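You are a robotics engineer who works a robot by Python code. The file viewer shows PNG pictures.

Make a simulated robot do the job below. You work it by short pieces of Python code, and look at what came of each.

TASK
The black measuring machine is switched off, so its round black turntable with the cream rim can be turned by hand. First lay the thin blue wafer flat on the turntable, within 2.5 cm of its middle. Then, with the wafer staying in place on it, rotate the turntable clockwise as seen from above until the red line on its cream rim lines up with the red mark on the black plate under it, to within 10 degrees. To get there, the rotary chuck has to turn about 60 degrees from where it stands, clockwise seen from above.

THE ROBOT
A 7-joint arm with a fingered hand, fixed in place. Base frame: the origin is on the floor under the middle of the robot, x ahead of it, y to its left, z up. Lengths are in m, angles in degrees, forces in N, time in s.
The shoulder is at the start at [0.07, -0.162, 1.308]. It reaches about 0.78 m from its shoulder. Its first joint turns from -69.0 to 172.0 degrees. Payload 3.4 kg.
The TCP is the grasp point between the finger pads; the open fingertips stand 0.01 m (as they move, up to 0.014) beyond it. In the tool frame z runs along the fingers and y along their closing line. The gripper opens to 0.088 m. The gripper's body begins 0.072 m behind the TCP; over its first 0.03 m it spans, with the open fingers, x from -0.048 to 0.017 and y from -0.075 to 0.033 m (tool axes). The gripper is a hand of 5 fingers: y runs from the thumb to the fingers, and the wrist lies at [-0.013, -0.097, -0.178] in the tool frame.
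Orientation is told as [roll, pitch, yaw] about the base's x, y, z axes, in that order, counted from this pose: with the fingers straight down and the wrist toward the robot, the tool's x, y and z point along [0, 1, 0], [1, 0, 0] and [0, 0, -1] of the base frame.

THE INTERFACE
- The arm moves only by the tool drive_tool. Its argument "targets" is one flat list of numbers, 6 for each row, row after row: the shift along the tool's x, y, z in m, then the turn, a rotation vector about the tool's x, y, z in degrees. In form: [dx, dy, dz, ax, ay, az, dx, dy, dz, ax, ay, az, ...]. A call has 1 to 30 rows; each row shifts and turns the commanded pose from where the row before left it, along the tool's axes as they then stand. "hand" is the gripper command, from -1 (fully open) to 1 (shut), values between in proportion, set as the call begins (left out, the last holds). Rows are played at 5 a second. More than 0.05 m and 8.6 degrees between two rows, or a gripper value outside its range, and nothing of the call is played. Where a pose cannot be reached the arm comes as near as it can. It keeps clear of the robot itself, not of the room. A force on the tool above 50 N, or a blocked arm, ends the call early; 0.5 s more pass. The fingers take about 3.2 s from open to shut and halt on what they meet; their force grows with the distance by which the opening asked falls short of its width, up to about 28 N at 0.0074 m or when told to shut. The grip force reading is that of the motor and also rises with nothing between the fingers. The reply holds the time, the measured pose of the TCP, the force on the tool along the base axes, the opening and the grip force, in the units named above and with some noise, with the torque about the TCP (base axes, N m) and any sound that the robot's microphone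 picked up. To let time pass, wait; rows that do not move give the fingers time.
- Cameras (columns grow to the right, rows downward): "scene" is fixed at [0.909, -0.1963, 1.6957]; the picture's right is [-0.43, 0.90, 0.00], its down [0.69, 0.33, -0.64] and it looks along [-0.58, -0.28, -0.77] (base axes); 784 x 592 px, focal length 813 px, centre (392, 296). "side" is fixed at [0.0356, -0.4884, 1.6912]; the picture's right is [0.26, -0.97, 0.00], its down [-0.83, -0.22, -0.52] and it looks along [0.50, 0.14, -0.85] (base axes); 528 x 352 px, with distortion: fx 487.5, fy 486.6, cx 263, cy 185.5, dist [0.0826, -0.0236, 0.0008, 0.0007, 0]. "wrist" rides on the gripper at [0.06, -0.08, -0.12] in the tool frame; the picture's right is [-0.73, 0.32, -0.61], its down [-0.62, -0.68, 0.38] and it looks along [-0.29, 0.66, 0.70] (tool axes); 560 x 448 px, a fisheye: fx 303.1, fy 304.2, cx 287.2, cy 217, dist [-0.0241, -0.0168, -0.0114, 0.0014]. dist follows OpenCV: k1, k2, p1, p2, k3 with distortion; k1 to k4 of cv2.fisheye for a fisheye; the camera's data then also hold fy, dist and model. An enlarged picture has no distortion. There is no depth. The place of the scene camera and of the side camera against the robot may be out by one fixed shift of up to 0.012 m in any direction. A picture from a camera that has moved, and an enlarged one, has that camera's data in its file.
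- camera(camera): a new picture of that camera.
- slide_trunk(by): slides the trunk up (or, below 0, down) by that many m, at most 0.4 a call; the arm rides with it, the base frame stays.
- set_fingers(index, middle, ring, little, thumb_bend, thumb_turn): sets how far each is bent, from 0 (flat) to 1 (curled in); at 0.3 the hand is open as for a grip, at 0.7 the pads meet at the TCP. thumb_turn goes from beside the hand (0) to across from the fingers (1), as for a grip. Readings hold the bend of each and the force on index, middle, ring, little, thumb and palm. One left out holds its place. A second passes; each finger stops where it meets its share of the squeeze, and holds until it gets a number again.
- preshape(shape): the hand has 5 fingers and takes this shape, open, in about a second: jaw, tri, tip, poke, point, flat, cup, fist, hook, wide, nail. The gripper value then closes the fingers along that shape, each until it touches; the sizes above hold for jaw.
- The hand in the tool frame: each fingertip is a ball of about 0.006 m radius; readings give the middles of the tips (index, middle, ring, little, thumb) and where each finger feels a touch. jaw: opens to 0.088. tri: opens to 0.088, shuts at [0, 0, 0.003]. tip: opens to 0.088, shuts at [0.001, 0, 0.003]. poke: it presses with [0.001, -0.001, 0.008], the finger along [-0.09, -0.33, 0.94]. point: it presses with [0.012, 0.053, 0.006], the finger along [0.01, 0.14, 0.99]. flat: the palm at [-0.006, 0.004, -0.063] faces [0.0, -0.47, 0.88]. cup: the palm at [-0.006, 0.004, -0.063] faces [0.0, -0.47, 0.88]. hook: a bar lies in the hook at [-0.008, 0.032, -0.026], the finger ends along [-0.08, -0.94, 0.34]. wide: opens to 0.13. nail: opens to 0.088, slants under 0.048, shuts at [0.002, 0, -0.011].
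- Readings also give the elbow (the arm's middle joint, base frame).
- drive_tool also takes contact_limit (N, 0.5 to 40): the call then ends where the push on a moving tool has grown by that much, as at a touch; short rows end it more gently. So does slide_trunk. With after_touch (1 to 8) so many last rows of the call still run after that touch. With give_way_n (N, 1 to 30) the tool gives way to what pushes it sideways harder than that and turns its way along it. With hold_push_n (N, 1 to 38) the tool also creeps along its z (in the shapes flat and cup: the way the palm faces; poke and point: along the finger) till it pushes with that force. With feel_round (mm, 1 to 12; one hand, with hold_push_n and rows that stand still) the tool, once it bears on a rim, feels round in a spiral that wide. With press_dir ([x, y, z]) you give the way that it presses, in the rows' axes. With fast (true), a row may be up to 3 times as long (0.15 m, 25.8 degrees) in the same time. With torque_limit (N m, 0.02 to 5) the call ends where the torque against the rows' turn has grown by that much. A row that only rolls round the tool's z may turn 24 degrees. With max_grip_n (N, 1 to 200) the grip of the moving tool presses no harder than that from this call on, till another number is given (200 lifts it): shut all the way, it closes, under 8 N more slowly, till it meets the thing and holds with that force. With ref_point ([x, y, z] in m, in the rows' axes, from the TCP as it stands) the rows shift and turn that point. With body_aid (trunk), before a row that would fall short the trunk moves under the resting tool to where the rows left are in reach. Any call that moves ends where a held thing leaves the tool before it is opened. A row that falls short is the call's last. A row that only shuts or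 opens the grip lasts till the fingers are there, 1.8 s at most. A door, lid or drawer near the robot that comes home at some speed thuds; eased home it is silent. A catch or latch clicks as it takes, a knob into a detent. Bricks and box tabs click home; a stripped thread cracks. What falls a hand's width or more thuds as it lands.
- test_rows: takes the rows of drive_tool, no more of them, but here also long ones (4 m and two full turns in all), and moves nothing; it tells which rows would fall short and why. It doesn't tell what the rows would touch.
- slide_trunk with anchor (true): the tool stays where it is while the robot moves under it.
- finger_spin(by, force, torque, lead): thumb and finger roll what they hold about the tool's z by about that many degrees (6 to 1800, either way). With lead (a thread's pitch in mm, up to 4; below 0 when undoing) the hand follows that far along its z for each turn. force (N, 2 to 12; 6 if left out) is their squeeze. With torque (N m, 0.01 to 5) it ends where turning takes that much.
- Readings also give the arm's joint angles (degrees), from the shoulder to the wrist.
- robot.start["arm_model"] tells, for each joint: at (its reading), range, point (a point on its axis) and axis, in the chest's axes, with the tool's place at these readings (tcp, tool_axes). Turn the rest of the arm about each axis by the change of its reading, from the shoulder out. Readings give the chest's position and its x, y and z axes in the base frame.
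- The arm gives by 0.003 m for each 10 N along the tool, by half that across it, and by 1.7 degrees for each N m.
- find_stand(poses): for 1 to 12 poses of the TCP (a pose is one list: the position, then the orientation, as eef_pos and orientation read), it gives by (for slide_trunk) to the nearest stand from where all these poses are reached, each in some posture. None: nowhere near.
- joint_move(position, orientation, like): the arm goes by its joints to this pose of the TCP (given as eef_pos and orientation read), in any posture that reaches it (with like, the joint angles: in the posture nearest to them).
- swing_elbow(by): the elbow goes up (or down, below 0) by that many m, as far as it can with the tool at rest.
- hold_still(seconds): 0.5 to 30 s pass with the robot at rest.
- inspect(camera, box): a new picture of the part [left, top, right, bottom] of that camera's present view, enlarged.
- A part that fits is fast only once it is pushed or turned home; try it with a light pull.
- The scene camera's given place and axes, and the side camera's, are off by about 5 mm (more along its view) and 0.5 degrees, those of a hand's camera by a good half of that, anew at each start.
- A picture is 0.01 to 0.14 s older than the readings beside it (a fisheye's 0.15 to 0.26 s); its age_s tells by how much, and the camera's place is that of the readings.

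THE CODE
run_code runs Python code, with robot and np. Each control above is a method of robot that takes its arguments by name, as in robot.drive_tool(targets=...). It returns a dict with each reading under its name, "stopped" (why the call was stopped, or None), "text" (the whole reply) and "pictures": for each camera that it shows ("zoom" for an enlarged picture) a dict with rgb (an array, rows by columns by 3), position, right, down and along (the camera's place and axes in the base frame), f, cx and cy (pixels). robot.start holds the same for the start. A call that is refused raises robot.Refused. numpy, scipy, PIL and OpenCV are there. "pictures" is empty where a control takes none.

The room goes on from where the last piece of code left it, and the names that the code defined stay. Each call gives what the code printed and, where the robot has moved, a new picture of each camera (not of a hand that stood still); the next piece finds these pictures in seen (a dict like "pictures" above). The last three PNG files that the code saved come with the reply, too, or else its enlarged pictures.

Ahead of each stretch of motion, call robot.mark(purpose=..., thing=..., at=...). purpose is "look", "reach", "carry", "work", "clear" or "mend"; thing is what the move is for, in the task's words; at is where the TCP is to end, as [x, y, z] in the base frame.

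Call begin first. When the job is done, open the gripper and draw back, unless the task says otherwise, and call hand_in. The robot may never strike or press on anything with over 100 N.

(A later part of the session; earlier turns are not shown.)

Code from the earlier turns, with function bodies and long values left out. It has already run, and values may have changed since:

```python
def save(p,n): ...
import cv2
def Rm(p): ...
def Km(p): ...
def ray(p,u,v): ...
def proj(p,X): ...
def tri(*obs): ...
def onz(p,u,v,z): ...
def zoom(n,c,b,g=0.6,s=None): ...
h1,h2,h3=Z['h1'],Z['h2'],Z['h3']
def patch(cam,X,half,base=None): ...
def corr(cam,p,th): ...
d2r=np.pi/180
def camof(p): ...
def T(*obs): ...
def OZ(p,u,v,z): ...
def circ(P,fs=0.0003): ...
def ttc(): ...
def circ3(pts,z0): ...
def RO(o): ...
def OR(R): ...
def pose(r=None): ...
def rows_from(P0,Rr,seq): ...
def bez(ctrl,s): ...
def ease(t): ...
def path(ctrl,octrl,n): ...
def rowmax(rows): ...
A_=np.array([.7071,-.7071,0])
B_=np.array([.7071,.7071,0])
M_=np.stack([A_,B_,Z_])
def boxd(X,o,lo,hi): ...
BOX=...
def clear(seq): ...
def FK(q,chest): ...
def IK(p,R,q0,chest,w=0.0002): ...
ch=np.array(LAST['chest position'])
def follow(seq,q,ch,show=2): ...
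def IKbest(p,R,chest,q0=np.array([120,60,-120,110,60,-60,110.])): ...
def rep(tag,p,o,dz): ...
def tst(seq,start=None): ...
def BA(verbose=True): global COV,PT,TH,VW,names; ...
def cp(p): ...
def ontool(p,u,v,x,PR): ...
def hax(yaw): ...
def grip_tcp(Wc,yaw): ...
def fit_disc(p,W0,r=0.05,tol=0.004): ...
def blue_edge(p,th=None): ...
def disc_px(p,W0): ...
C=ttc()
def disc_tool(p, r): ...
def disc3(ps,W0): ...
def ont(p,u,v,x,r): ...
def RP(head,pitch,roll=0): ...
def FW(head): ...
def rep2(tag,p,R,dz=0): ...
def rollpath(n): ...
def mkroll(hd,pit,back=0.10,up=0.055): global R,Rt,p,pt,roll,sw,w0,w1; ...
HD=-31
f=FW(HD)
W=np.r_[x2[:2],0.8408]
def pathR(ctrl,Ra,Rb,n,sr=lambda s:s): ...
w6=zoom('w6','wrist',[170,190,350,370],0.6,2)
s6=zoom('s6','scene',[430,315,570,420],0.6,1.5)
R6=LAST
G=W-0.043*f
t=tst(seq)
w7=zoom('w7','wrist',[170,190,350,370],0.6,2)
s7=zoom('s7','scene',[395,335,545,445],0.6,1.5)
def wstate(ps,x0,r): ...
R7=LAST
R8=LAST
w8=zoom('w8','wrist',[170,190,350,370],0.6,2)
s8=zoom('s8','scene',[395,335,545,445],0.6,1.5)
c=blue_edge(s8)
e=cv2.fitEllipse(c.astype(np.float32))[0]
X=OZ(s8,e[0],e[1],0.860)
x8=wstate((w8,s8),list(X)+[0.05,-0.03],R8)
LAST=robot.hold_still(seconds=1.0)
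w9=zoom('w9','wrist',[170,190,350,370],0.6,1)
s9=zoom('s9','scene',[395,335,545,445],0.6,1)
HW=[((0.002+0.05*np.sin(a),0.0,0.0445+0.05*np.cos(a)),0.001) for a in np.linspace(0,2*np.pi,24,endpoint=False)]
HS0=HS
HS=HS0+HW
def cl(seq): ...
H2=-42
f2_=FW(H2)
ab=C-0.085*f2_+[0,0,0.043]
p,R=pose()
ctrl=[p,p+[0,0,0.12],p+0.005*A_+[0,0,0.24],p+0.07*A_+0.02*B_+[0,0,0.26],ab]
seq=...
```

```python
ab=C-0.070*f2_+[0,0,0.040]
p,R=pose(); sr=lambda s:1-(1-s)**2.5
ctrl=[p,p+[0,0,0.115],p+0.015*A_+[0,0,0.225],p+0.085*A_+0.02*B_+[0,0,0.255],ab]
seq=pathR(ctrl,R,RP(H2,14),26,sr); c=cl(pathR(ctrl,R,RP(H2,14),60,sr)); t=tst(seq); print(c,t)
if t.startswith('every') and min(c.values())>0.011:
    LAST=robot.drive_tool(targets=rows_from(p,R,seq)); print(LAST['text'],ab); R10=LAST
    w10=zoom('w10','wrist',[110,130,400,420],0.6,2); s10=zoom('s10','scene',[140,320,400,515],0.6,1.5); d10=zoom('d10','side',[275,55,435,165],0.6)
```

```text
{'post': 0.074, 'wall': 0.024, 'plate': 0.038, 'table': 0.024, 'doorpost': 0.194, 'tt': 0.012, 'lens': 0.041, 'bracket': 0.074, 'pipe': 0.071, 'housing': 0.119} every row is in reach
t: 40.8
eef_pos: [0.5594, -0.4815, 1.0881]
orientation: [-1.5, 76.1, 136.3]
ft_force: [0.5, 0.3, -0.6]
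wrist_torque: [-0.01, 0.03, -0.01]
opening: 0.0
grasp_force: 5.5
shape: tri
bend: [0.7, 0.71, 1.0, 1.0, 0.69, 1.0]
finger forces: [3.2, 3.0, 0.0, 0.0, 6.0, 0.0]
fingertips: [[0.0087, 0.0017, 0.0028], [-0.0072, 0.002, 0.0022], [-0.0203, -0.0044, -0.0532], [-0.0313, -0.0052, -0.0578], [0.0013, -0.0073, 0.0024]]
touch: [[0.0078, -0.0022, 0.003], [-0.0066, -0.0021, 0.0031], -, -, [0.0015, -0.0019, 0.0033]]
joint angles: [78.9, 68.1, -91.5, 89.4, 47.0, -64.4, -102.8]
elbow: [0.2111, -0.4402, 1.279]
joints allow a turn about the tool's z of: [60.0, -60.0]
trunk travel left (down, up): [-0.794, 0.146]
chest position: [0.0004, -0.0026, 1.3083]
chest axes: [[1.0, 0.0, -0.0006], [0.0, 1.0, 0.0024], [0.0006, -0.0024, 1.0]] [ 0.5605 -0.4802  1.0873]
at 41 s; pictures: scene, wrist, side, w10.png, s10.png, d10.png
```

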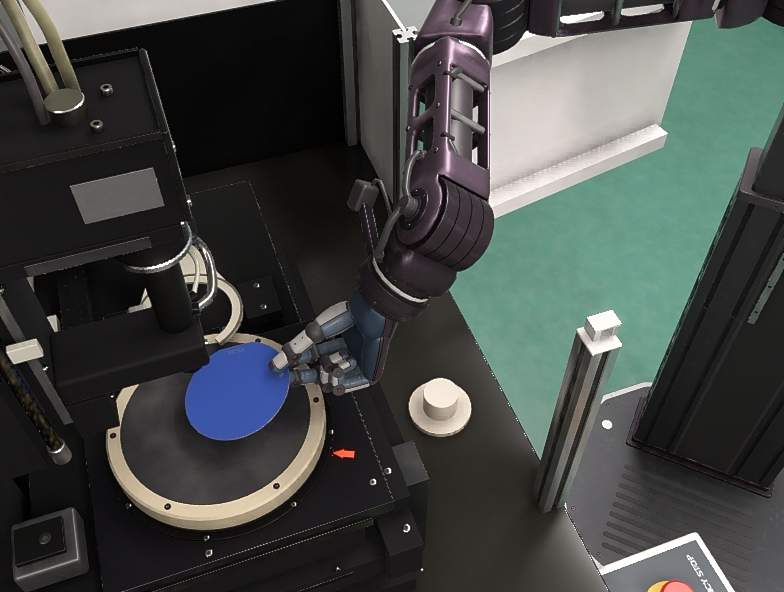

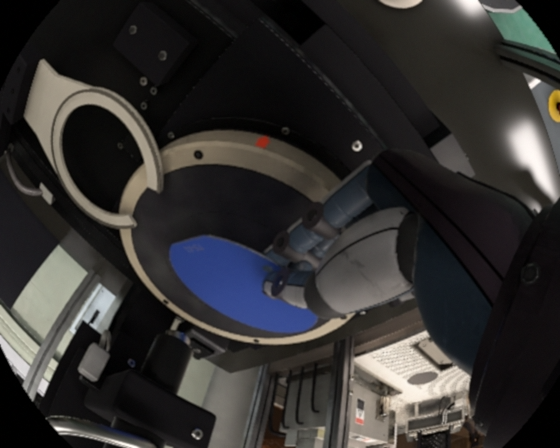

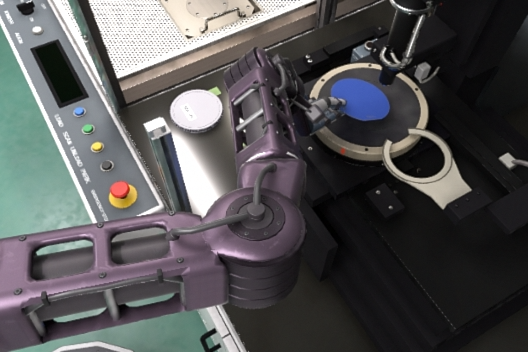

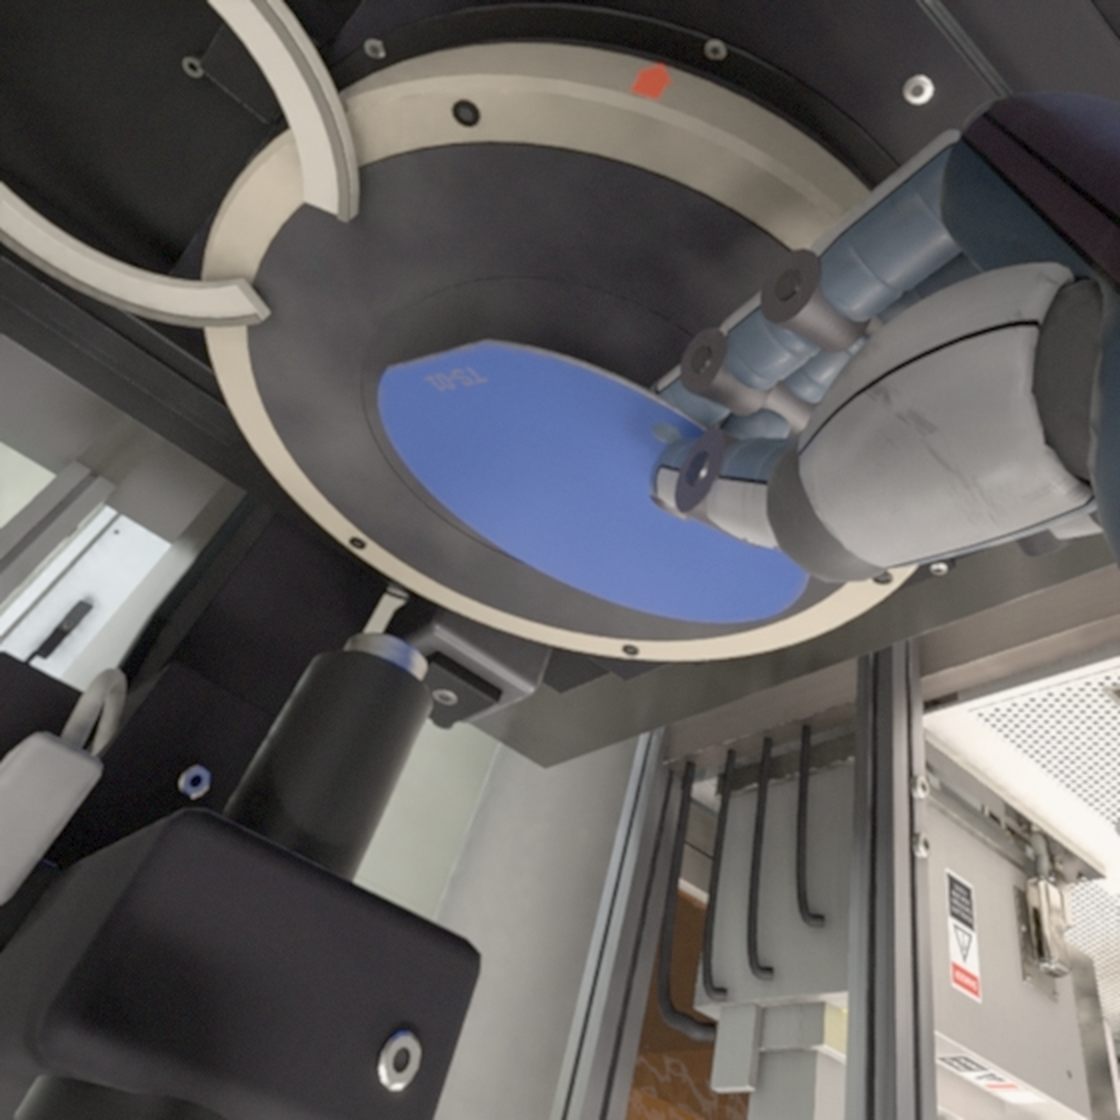

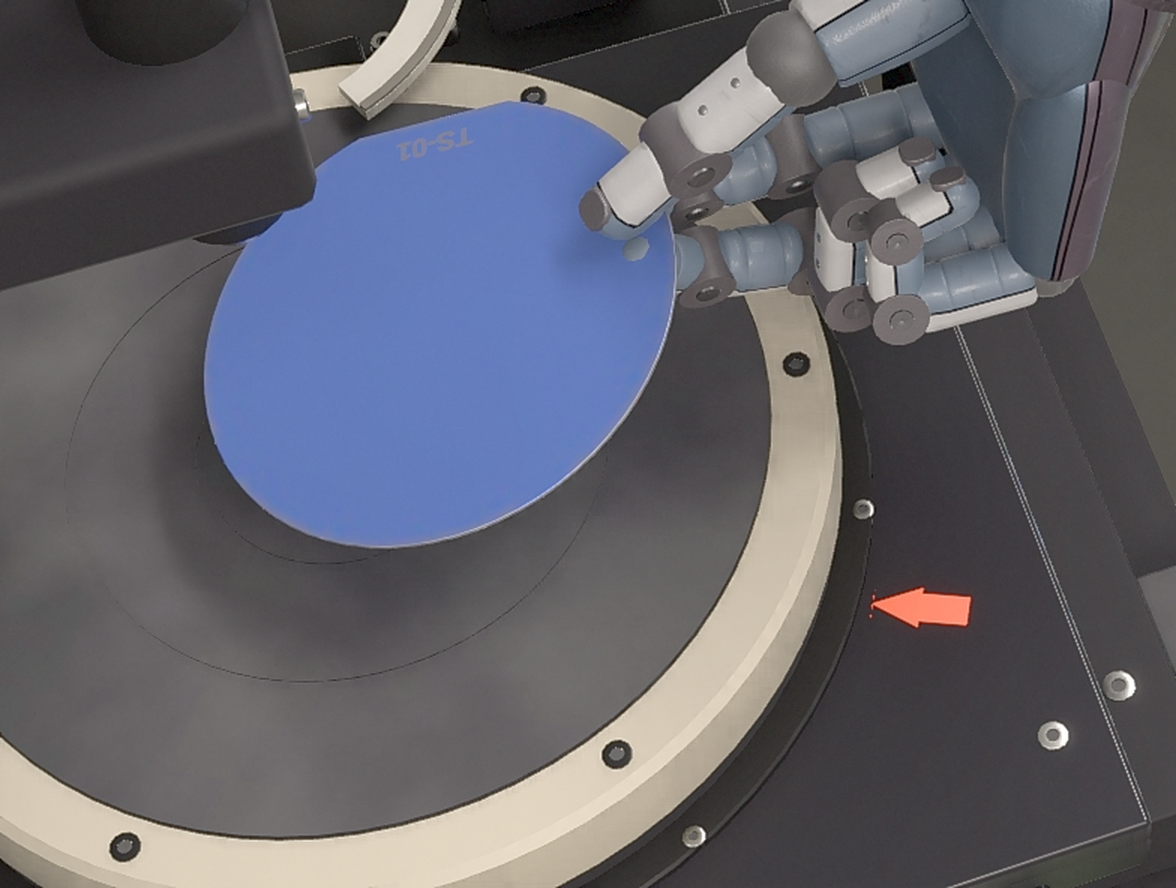

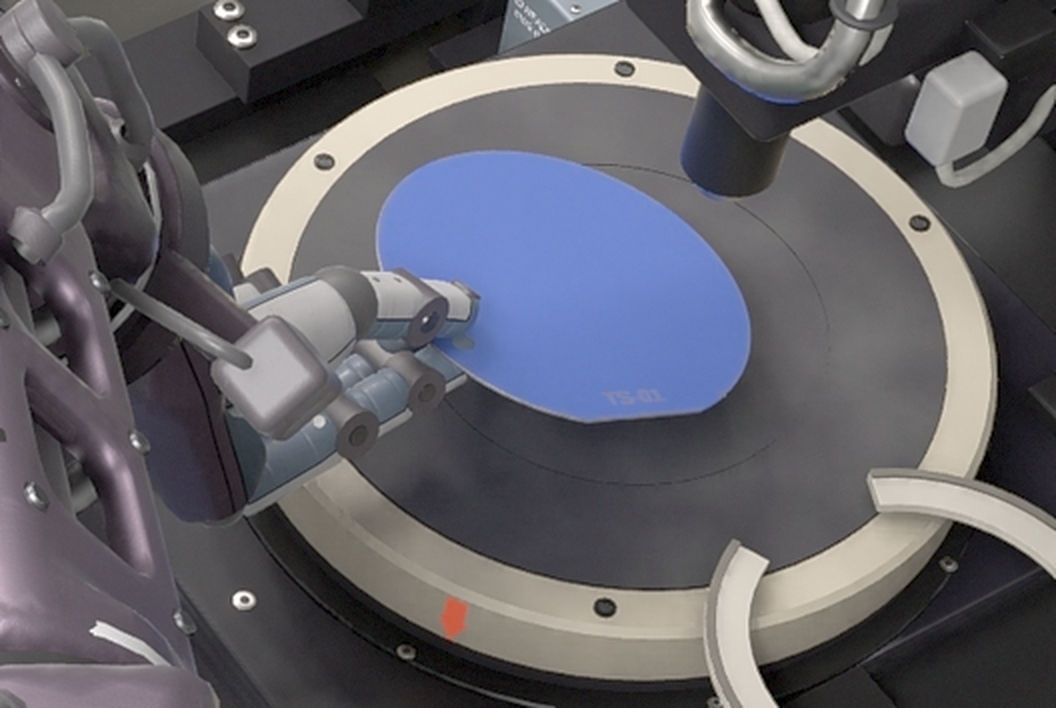

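```python
P,R=pose(R10); X=P+R@np.array([0.002,-0.001,0.044])
x10=wstate((s10,d10),list(X)+list(0.22*f2_[:2]),R10); x10=wstate((s10,d10),x10,R10); print(x10[:3]-C)
for nm,obs in [('iDIP+',[(d10,424/2,390/2),(w10,702/2,359/2)]),('iPIP+',[(d10,356/2,435/2),(w10,789/2,285/2)]),('tIP+',[(d10,429/2,321/2),(w10,700/2,467/2)])]:
    X,e=T(*obs); print(nm,R.T@(X-P),e)
for nm,u,v,x in [('iDIP',697,210,0.0015),('iPIP',797,181,0.001),('mDIP',708,291,-0.0145),('tIP',702,176,-0.007),('rPIP',850,311,-0.028),('lPIP',901,320,-0.038),('m contact',636,249,-0.0072)]: print(nm,ont(s10,u/1.5,v/1.5,x,R10))
def onplane(p,u,v,x):
    o,d=ray(cp(p),u,v); n=np.array([x[3],x[4],1.]); return o+d*((x[:3]-o)@n)/(d@n)
print('spots',R.T@(onplane(s10,636/1.5,249/1.5,x10)-P),R.T@(onplane(d10,463/2,343/2,x10)-P))
for k,(u,v) in dict(s2=(466,113),s5=(357,542),s4=(630,649),s3=(883,577),p1=(918,89),fs=(401,1060)).items():
    o,d=ray(cp(w10),u/2,v/2); w=PT[k]-o; print(k,(w-d*(w@d))*1000)
zoom('s10b','scene',[255,335,385,433],0.6,1.5); zoom('d10b','side',[285,80,373,138],0.6)
```

```text
disc [ 0.5938 -0.511   1.0793] tilt [ 10.4026 -10.6379] 521 737 0.00017804618304225538
  tool centre [-0.0013 -0.0024  0.0461] droop 0.6 side 0.5
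disc [ 0.5938 -0.511   1.0793] tilt [ 10.4026 -10.6379] 521 737 0.00017804618854757215
  tool centre [-0.0013 -0.0024  0.0461] droop 0.6 side 0.5
[-0.0187  0.0161  0.032 ]
iDIP+ [ 0.0131  0.006  -0.0105] [0.0024 0.0024]
iPIP+ [ 0.0235 -0.0034 -0.046 ] [0.0016 0.0016]
tIP+ [ 0.0003 -0.0039 -0.0013] [0.0016 0.0016]
iDIP [ 0.0015  0.0084 -0.0084]
iPIP [ 0.001   0.014  -0.0289]
mDIP [-0.0145  0.013  -0.0038]
tIP [-0.007  -0.0129 -0.0142]
rPIP [-0.028   0.022  -0.0277]
lPIP [-0.038   0.0179 -0.0366]
m contact [-0.0072 -0.0008  0.0047]
spots [-0.0087 -0.0029  0.0044] [ 0.0071 -0.0028  0.0041]
s2 [ 4.4464 -0.326   2.2396]
s5 [2.9494 1.1765 3.2773]
s4 [2.2213 0.6422 3.6332]
s3 [ 2.6601 -0.802   3.4703]
p1 [ 4.6478 -0.4697  1.7627]
fs [0.4113 0.2158 2.221 ]
at 41 s; pictures: s10b.png, d10b.png
```

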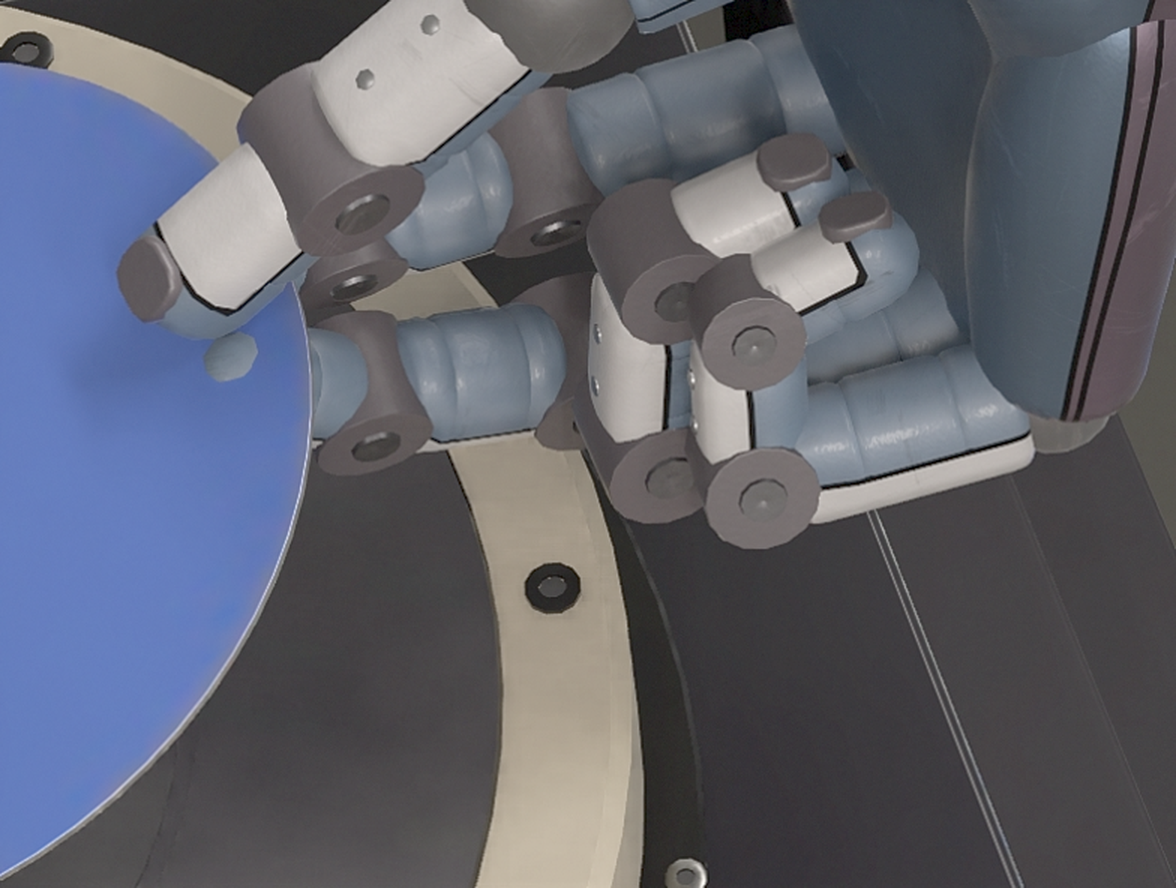

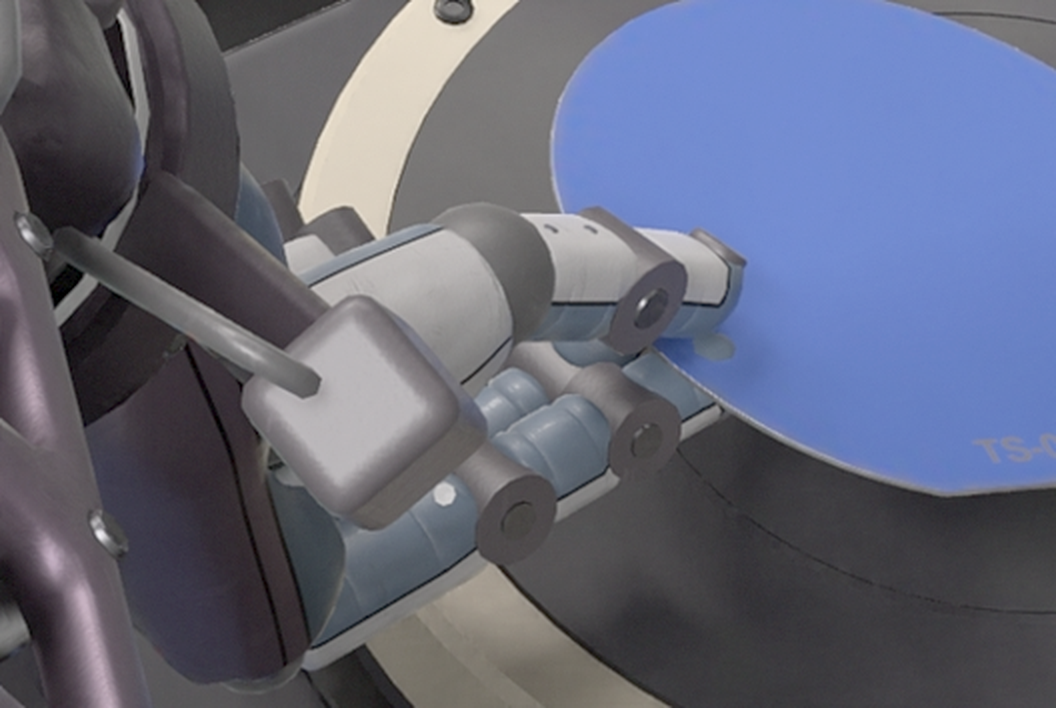

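```python
H2=-43; f2_=FW(H2); Rt=RP(H2,17); far=C+0.052*f2_-[0,0,0.0008]
TD=far-Rt@np.array([-0.0013,-0.0012,0.0961]); p,R=pose()
seq=pathR([p,TD+[0,0,0.012],TD+[0,0,0.007],TD],R,Rt,10,lambda s:1-(1-s)**2); t=tst(seq); print(TD-C,cl(seq),t)
if t.startswith('every'):
    robot.mark(purpose='carry',thing='thin blue wafer',at=[float(v) for v in TD])
    LAST=robot.drive_tool(targets=rows_from(p,R,seq),contact_limit=3); print(LAST['text'],TD); R11=LAST
    s11=zoom('s11','scene',[140,320,400,515],0.6,1.5); d11=zoom('d11','side',[275,55,435,165],0.6)
    P,R=pose(); x11=wstate((s11,d11),list(P+R@np.array([-0.0013,-0.0024,0.0461]))+list(0.31*f2_[:2]),R11)
    sl=np.hypot(*x11[3:]); print('rel',x11[:3]-C,'low edge top',x11[2]-0.05*sl/np.hypot(1,sl)-C[2])
```

```text
[-0.0303  0.0265  0.0261] {'post': 0.093, 'wall': 0.085, 'plate': 0.025, 'table': 0.24, 'doorpost': 0.307, 'tt': -0.001, 'lens': 0.041, 'bracket': 0.054, 'pipe': 0.054, 'housing': 0.089} every row is in reach
t: 43.7
eef_pos: [0.5822, -0.5013, 1.0728]
orientation: [0.5, 72.9, 137.6]
ft_force: [-0.6, 0.9, 1.2]
wrist_torque: [0.04, 0.02, 0.0]
opening: 0.0
grasp_force: 4.5
shape: tri
bend: [0.7, 0.71, 1.0, 1.0, 0.7, 1.0]
finger forces: [3.0, 4.3, 0.0, 0.0, 6.2, 0.0]
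fingertips: [[0.0087, 0.0017, 0.0028], [-0.0072, 0.002, 0.0022], [-0.0203, -0.0044, -0.0532], [-0.0313, -0.0052, -0.0578], [0.0013, -0.0073, 0.0024]]
touch: [[0.0079, -0.0022, 0.003], [-0.0066, -0.0023, 0.0034], -, -, [0.0009, -0.0028, 0.0026]]
joint angles: [78.4, 63.0, -90.7, 76.2, 53.3, -61.0, -111.3]
elbow: [0.231, -0.4251, 1.2752]
joints allow a turn about the tool's z of: [360.0, -80.0]
trunk travel left (down, up): [-0.795, 0.145]
chest position: [0.0004, -0.0025, 1.3083]
chest axes: [[1.0, 0.0, -0.0006], [0.0, 1.0, 0.0023], [0.0006, -0.0023, 1.0]]
stopped in row 10: the force on the tool changed by as much as was asked; the commanded pose now lies on the row's line, as far along as the tool got [ 0.5822 -0.5006  1.0735]
disc [ 0.6161 -0.5306  1.0635] tilt [ 12.4457 -12.4389] 511 713 0.00018889701080238206
  tool centre [-0.0016 -0.0043  0.0456] droop -0.0 side 0.8
rel [ 0.0037 -0.0036  0.0162] low edge top 0.0014994089341726635
at 44 s; pictures: scene, wrist, side, s11.png, d11.png
```

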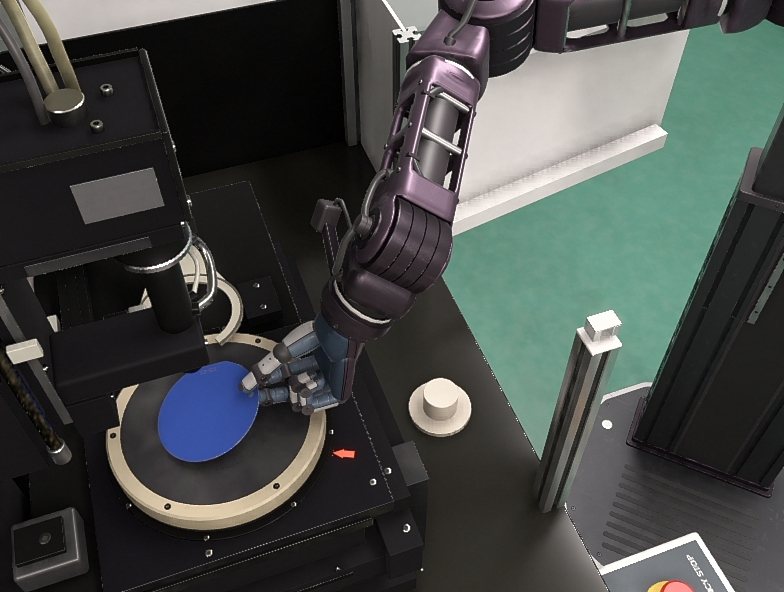

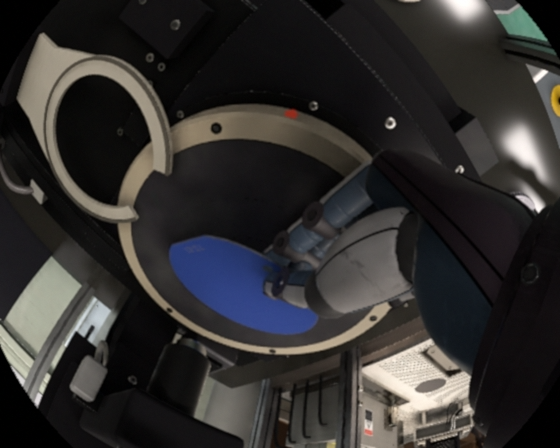

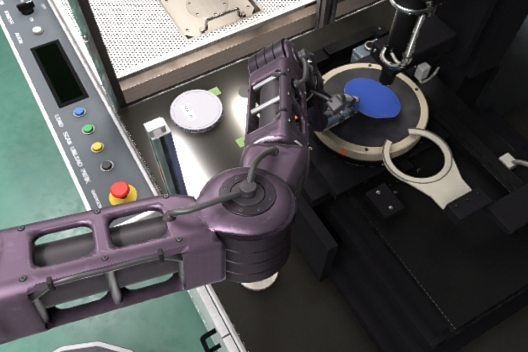

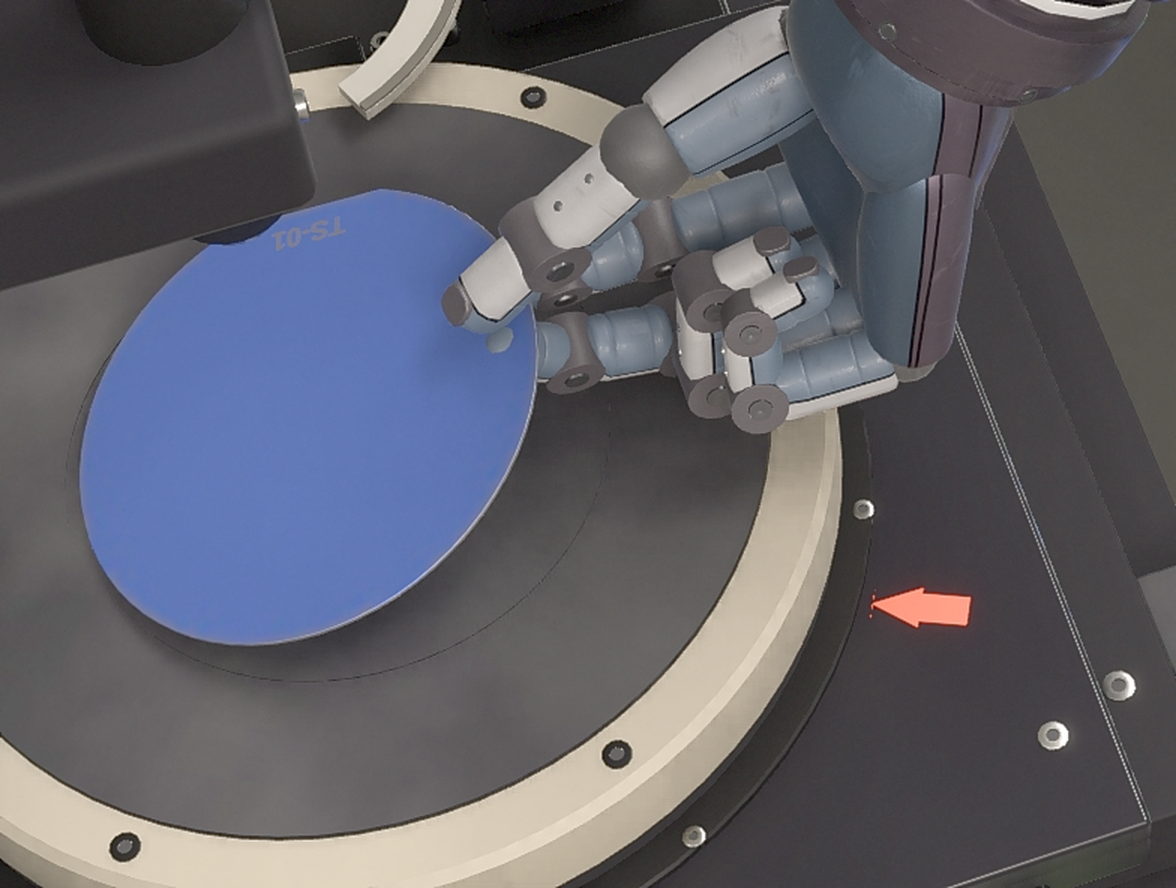

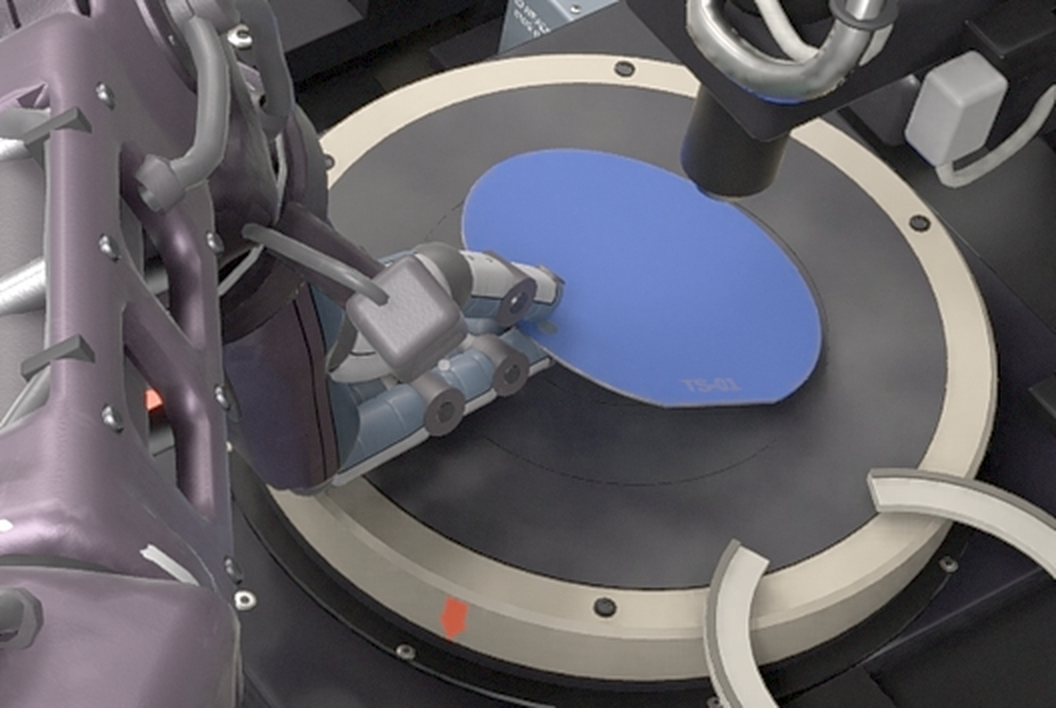

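```python
PN=np.array([0,-0.0027,0.0025]); p,R=pose(); pn0=p+R@PN; h0=pn0[2]-C[2]; FAR=pn0+np.sqrt(0.092**2-h0**2)*f2_; FAR[2]=C[2]
def hmin(b):
    c,s=np.cos(b*d2r),np.sin(b*d2r); return 0.0026+max(0.025*c-0.029*s+0.0075,0.012*c-0.0085*s+0.0068,0.002*c+0.0025*s+0.0065)
def lowpose(b,m,L=0.092):
    Q=RP(H2,b); h=hmin(b)+m+(Q@PN)[2]; return FAR-np.sqrt(L*L-h*h)*f2_+[0,0,h]-Q@PN,Q
seq=[lowpose(17+15*ease(i/8),0.0015*min(1,i/2)) for i in range(1,9)]; t=tst(seq); print(t,[ (s[0]-C).round(4) for s in seq])
if t.startswith('every'):
    robot.mark(purpose='carry',thing='thin blue wafer',at=[float(v) for v in seq[-1][0]])
    LAST=robot.drive_tool(targets=rows_from(p,R,seq),contact_limit=4); print(LAST['text'],seq[-1][0])
    s12=zoom('s12','scene',[140,320,400,515],0.6,1.5); d12=zoom('d12','side',[275,55,435,165],0.6)
    x12=wstate((s12,d12),list(C+0.004*f2_+[0,0,0.011])+list(0.21*f2_[:2]),LAST); print(x12[:3]-C)
    if LAST['stopped'] is None and np.linalg.norm((x12[:3]-C)[:2])<0.01:
        LAST=robot.set_fingers(thumb_bend=0.6); print(LAST['text'])
        s13=zoom('s13','scene',[140,320,400,515],0.6,1.5); d13=zoom('d13','side',[275,55,435,165],0.6)
        x13=wstate((s13,d13),x12,LAST); print(x13[:3]-C)
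```

```text
every row is in reach [array([-0.0302,  0.0257,  0.0259]), array([-0.0303,  0.0258,  0.0256]), array([-0.0307,  0.0262,  0.0241]), array([-0.0312,  0.0266,  0.0223]), array([-0.0316,  0.027 ,  0.0205]), array([-0.0319,  0.0273,  0.0189]), array([-0.0321,  0.0275,  0.0178]), array([-0.0322,  0.0276,  0.0174])]
t: 45.6
eef_pos: [0.5804, -0.4996, 1.0652]
orientation: [0.1, 58.1, 137.2]
ft_force: [-0.8, -0.5, 0.4]
wrist_torque: [-0.02, -0.01, -0.01]
opening: 0.0
grasp_force: 4.8
shape: tri
bend: [0.69, 0.71, 1.0, 1.0, 0.7, 1.0]
finger forces: [3.9, 3.6, 0.1, 0.0, 7.7, 0.1]
fingertips: [[0.0082, 0.0022, 0.004], [-0.0063, 0.0021, 0.0041], [-0.0203, -0.0044, -0.0532], [-0.0313, -0.0052, -0.0578], [0.0013, -0.0073, 0.0024]]
touch: [[0.0085, -0.0006, -0.0034], [-0.0067, -0.0015, 0.0019], -, -, [0.0019, -0.0036, 0.0043]]
joint angles: [80.3, 58.1, -87.7, 62.1, 71.7, -68.5, -128.9]
elbow: [0.2561, -0.4086, 1.2777]
joints allow a turn about the tool's z of: [80.0, -100.0]
trunk travel left (down, up): [-0.795, 0.145]
chest position: [0.0006, -0.0024, 1.3083]
chest axes: [[1.0, 0.0, -0.0007], [0.0, 1.0, 0.0022], [0.0007, -0.0022, 1.0]] [ 0.5803 -0.4995  1.0648]
disc [ 0.6148 -0.5295  1.0583] tilt [ 9.2245 -5.9259] 487 711 0.0001724089573894868
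  tool centre [-0.0015 -0.0182  0.0423] droop -21.2 side -1.8
[ 0.0023 -0.0025  0.011 ]
t: 46.9
eef_pos: [0.5805, -0.4997, 1.0648]
orientation: [0.1, 58.0, 137.2]
ft_force: [-0.5, -0.4, 0.6]
mean force: [0.13, 0.14, 0.49]
wrist_torque: [0.02, 0.01, -0.01]
opening: 0.0075
grasp_force: 0.0
shape: fingers
bend: [0.69, 0.71, 1.0, 1.0, 0.6, 1.0]
finger forces: [0.1, 0.1, 0.1, 0.0, 0.0, 0.0]
fingertips: [[0.0083, 0.0031, 0.0039], [-0.0063, 0.0021, 0.0041], [-0.0203, -0.0044, -0.0532], [-0.0291, -0.0058, -0.0585], [-0.0004, -0.0178, 0.0033]]
joint angles: [80.3, 58.1, -87.7, 62.1, 71.7, -68.5, -128.9]
elbow: [0.2561, -0.4086, 1.2777]
trunk travel left (down, up): [-0.795, 0.145]
chest position: [0.0007, -0.0026, 1.3083]
chest axes: [[1.0, 0.0, -0.0008], [0.0, 1.0, 0.0024], [0.0008, -0.0024, 1.0]]
disc [ 0.6149 -0.531   1.0588] tilt [ 8.8735 -7.422 ] 495 717 0.0001845269950407504
  tool centre [-0.0005 -0.0195  0.0426] droop -20.6 side -0.5
[ 0.0024 -0.0039  0.0115]
at 47 s; pictures: scene, wrist, side, d12.png, s13.png, d13.png
```

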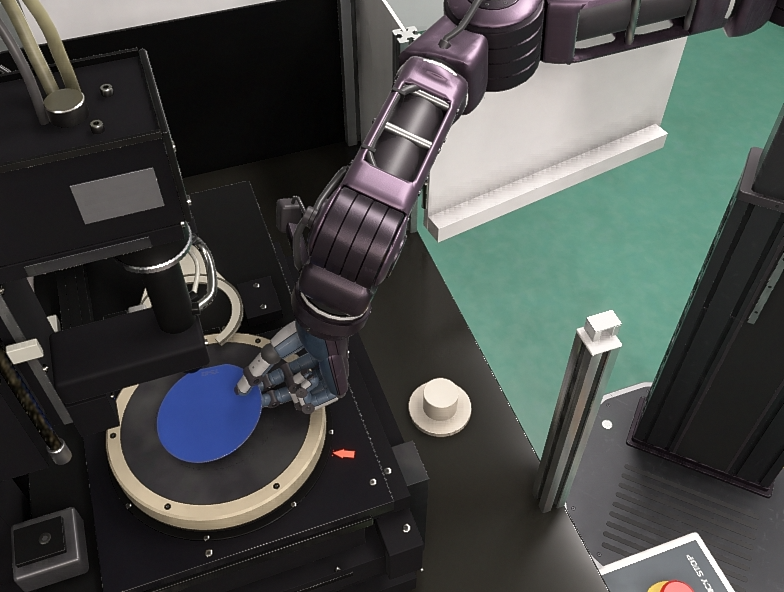

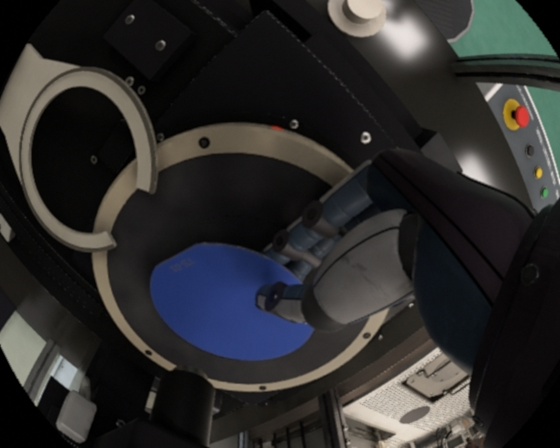

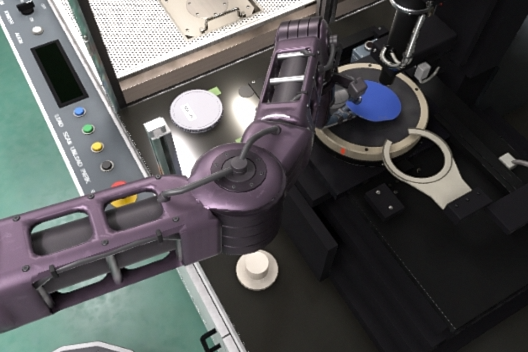

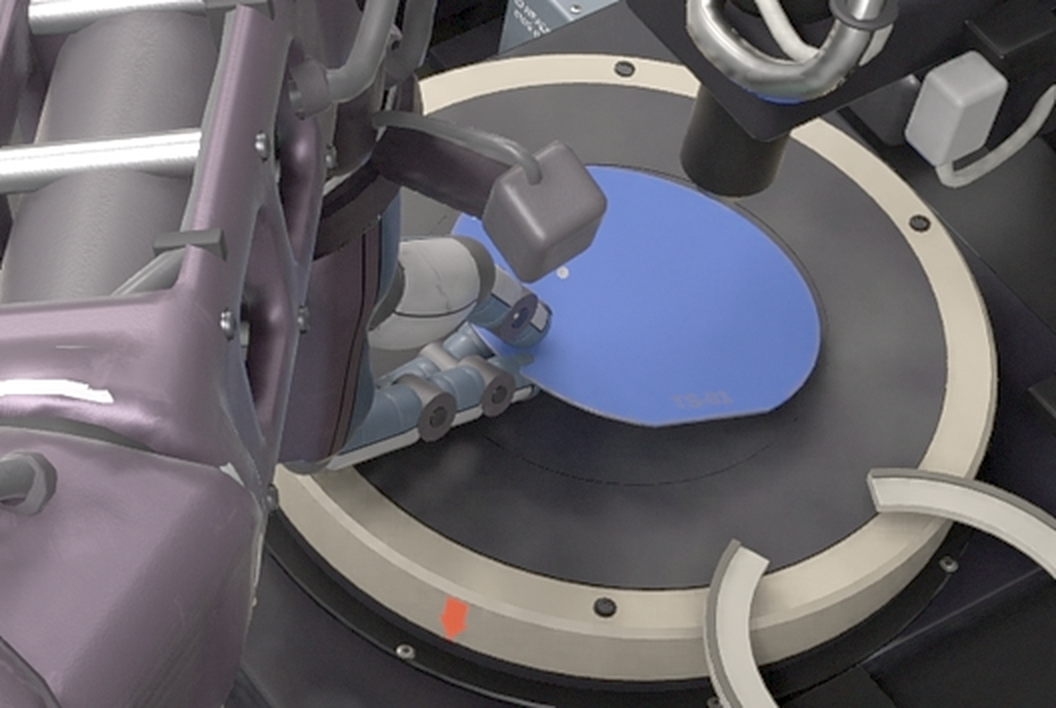

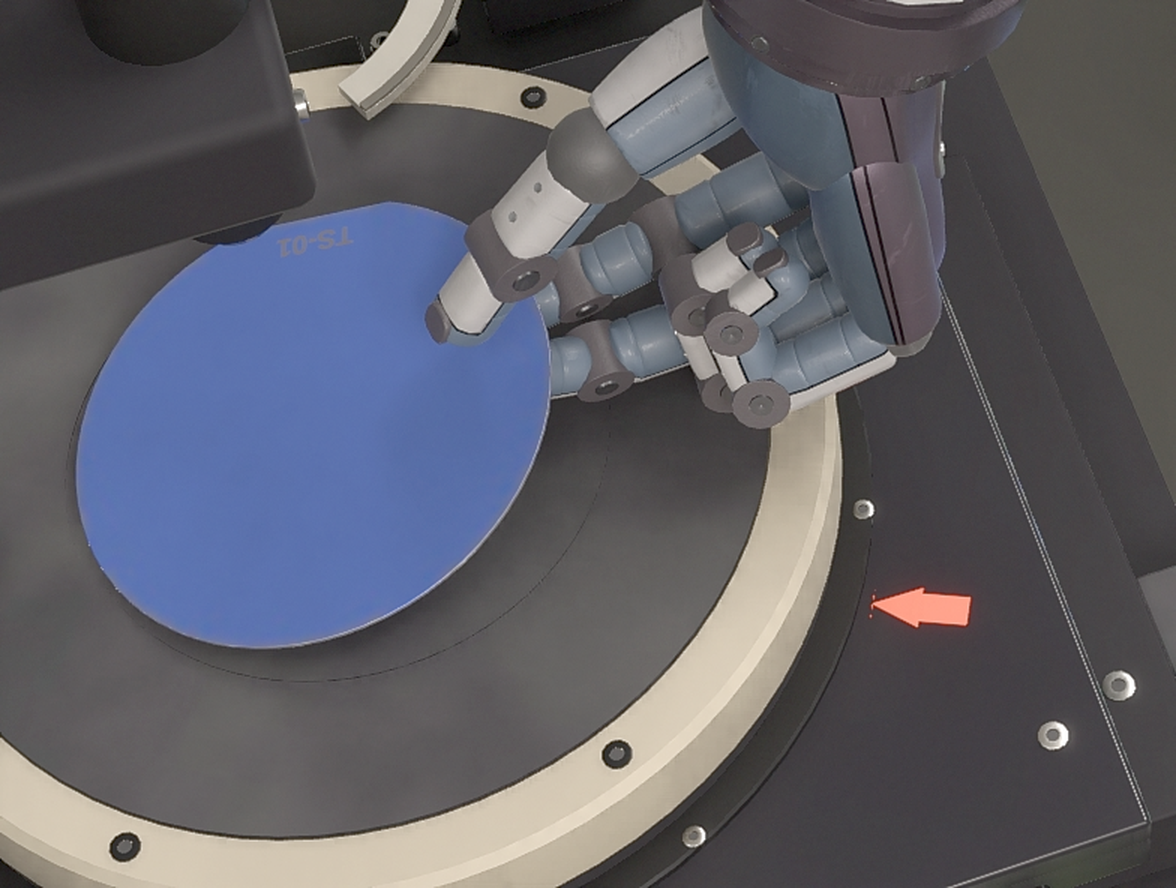

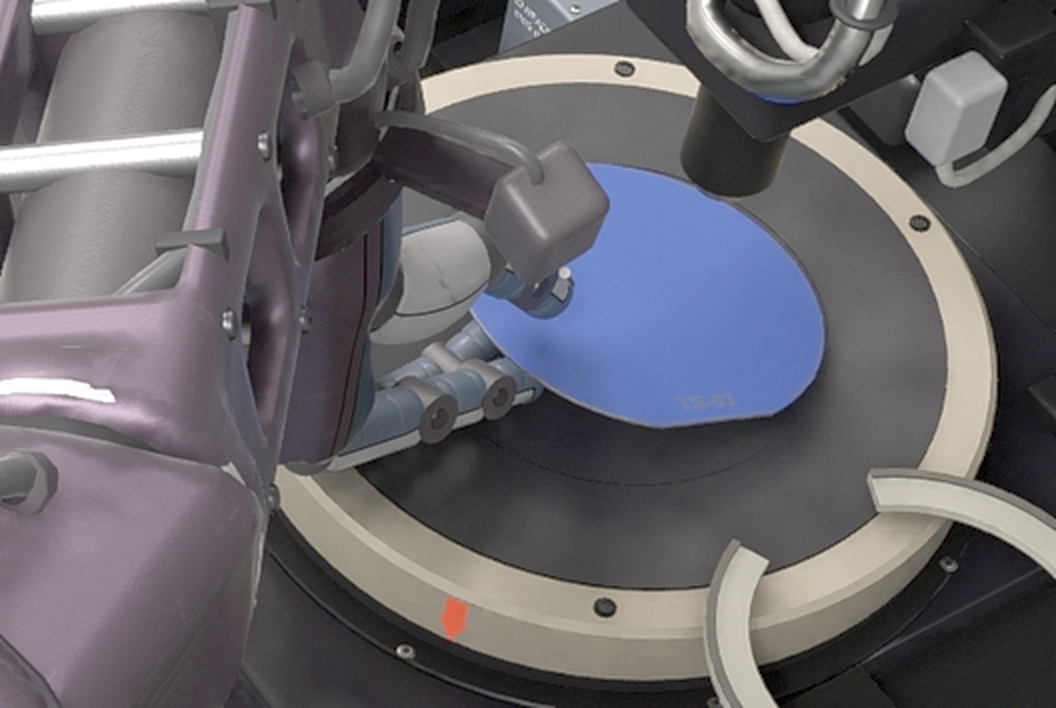

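```python
p,R=pose(); n=16; seq=[]
for i in range(1,n+1):
    t=i/n; b=32+17*ease(min(1,t/0.7)); back=0.019*ease(t); Q=RP(H2,b)
    c,s=np.cos(b*d2r),np.sin(b*d2r); h=0.0026+max(0.025*c-0.029*s+0.0075,0.012*c-0.0075*s+0.0068,0.003*c+0.004*s+0.006)+0.0015*(1-t)**2
    X=p-back*f2_; X[2]=C[2]+h; seq.append((X,Q))
HS=HS0; t=tst(seq); c=cl(seq); print(t,c,[round(s[0][2]-C[2],4) for s in seq])
if t.startswith('every') and min(c['pipe'],c['housing'],c['bracket'],c['lens'])>0.015:
    robot.mark(purpose='clear',thing='thin blue wafer',at=[float(v) for v in seq[-1][0]])
    LAST=robot.drive_tool(targets=rows_from(p,R,seq),contact_limit=4); print(LAST['text'],seq[-1][0])
    s14=zoom('s14','scene',[140,320,400,515],0.6,1.5); w14=zoom('w14','wrist',[90,170,350,430],0.6,2)
    print(disc_px(s14,C+[0.002,-0.003,0.001])[1][:2]-C[:2])
```

```text
every row is in reach {'post': 0.161, 'wall': 0.088, 'plate': 0.027, 'table': 0.242, 'doorpost': 0.313, 'tt': -0.0, 'lens': 0.037, 'bracket': 0.04, 'pipe': 0.007, 'housing': 0.006} [np.float64(0.017), np.float64(0.0164), np.float64(0.0159), np.float64(0.0153), np.float64(0.0147), np.float64(0.0141), np.float64(0.014), np.float64(0.0139), np.float64(0.0139), np.float64(0.0138), np.float64(0.0137), np.float64(0.0137), np.float64(0.0136), np.float64(0.0136), np.float64(0.0136), np.float64(0.0136)]
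at 47 s; pictures: scene, wrist, side
```

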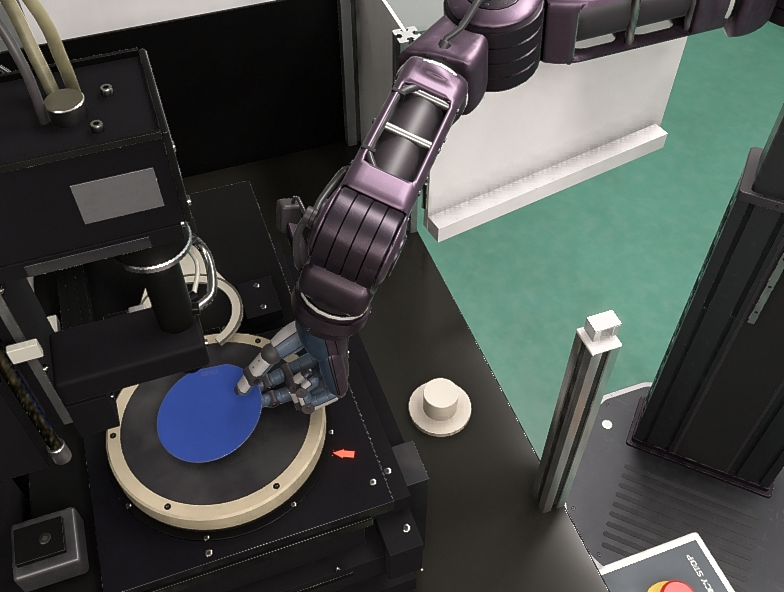

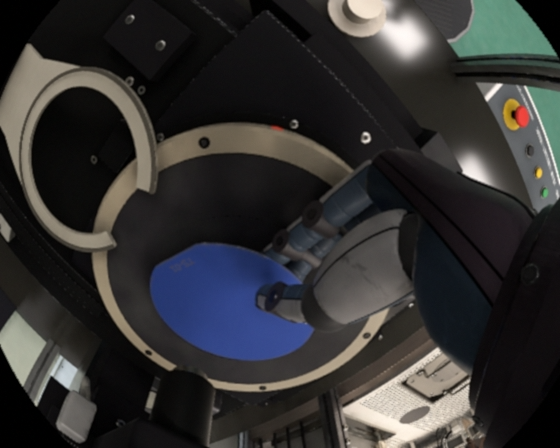

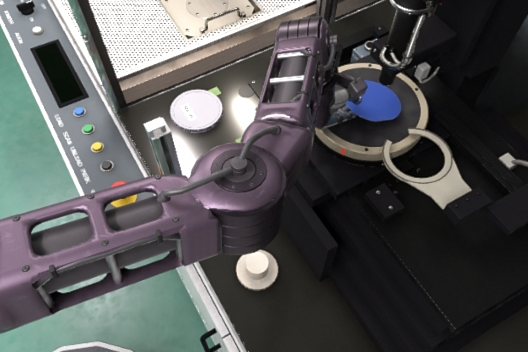

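```python
x,e=circ3([(h1,u,v) for u,v in [(298,180),(330,203),(380,207),(440,187),(480,150),(490,115)]]+[(h3,u/2,v/2) for u,v in [(290,10),(330,45),(390,72),(460,82),(530,72)]],1.26); print('ring',M_@(x[:3]-C),x[3],e)
print('hand camera',R.T@(T((seen['scene'],289,210),(seen['side'],355,88))[0]-p))
p,R=pose(); n=16; seq=[]
for i in range(1,n+1):
    t=i/n; b=32+13*ease(min(1,t/0.7)); back=0.019*ease(t); Q=RP(H2,b)
    c,s=np.cos(b*d2r),np.sin(b*d2r); h=0.0026+max(0.025*c-0.029*s+0.0075,0.012*c-0.0075*s+0.0068,0.003*c+0.004*s+0.006)+0.0015*(1-t)**2
    X=p-back*f2_; X[2]=C[2]+h; seq.append((X,Q))
t=tst(seq); c=cl(seq); print(t,c)
if t.startswith('every') and min(c['pipe'],c['housing'],c['bracket'],c['lens'])>0.015 and (M_@(x[:3]-C))[0]-x[3]>-0.035:
    robot.mark(purpose='clear',thing='thin blue wafer',at=[float(v) for v in seq[-1][0]])
    LAST=robot.drive_tool(targets=rows_from(p,R,seq),contact_limit=4); print(LAST['text'],seq[-1][0])
    s14=zoom('s14','scene',[140,320,400,515],0.6,1.5); w14=zoom('w14','wrist',[90,170,350,430],0.6,2)
    print(disc_px(s14,C+[0.002,-0.003,0.001])[1][:2]-C[:2])
```

```text
ring [ 0.0074 -0.0142  0.2219] 0.028419400852375203 0.000543093270312445
hand camera [ 0.0635 -0.0907 -0.1359]
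every row is in reach {'post': 0.161, 'wall': 0.086, 'plate': 0.027, 'table': 0.242, 'doorpost': 0.313, 'tt': -0.001, 'lens': 0.043, 'bracket': 0.046, 'pipe': 0.02, 'housing': 0.019}
t: 50.4
eef_pos: [0.5681, -0.4869, 1.0605]
orientation: [0.3, 45.1, 137.3]
ft_force: [0.8, 0.3, 1.3]
wrist_torque: [0.01, -0.03, -0.01]
opening: 0.0078
grasp_force: 0.3
shape: fingers
bend: [0.69, 0.71, 1.0, 1.0, 0.6, 1.0]
finger forces: [0.1, 0.3, 0.1, 0.1, 0.0, 0.0]
fingertips: [[0.0092, 0.0018, 0.0038], [-0.0069, 0.0007, 0.0035], [-0.0203, -0.0044, -0.0532], [-0.0291, -0.0058, -0.0585], [-0.0013, -0.0173, 0.0028]]
touch: [-, [-0.006, 0.0186, 0.0005], -, -, -]
joint angles: [87.2, 53.3, -97.6, 50.6, 89.3, -75.3, -138.9]
elbow: [0.2759, -0.3953, 1.292]
joints allow a turn about the tool's z of: [90.0, -90.0]
trunk travel left (down, up): [-0.795, 0.145]
chest position: [0.0027, -0.0028, 1.3084]
chest axes: [[1.0, 0.0, -0.0009], [0.0, 1.0, 0.0023], [0.0009, -0.0023, 1.0]] [ 0.5666 -0.4867  1.0609]
[ 0.0033 -0.0052]
at 50 s; pictures: scene, wrist, side, s14.png, w14.png
```

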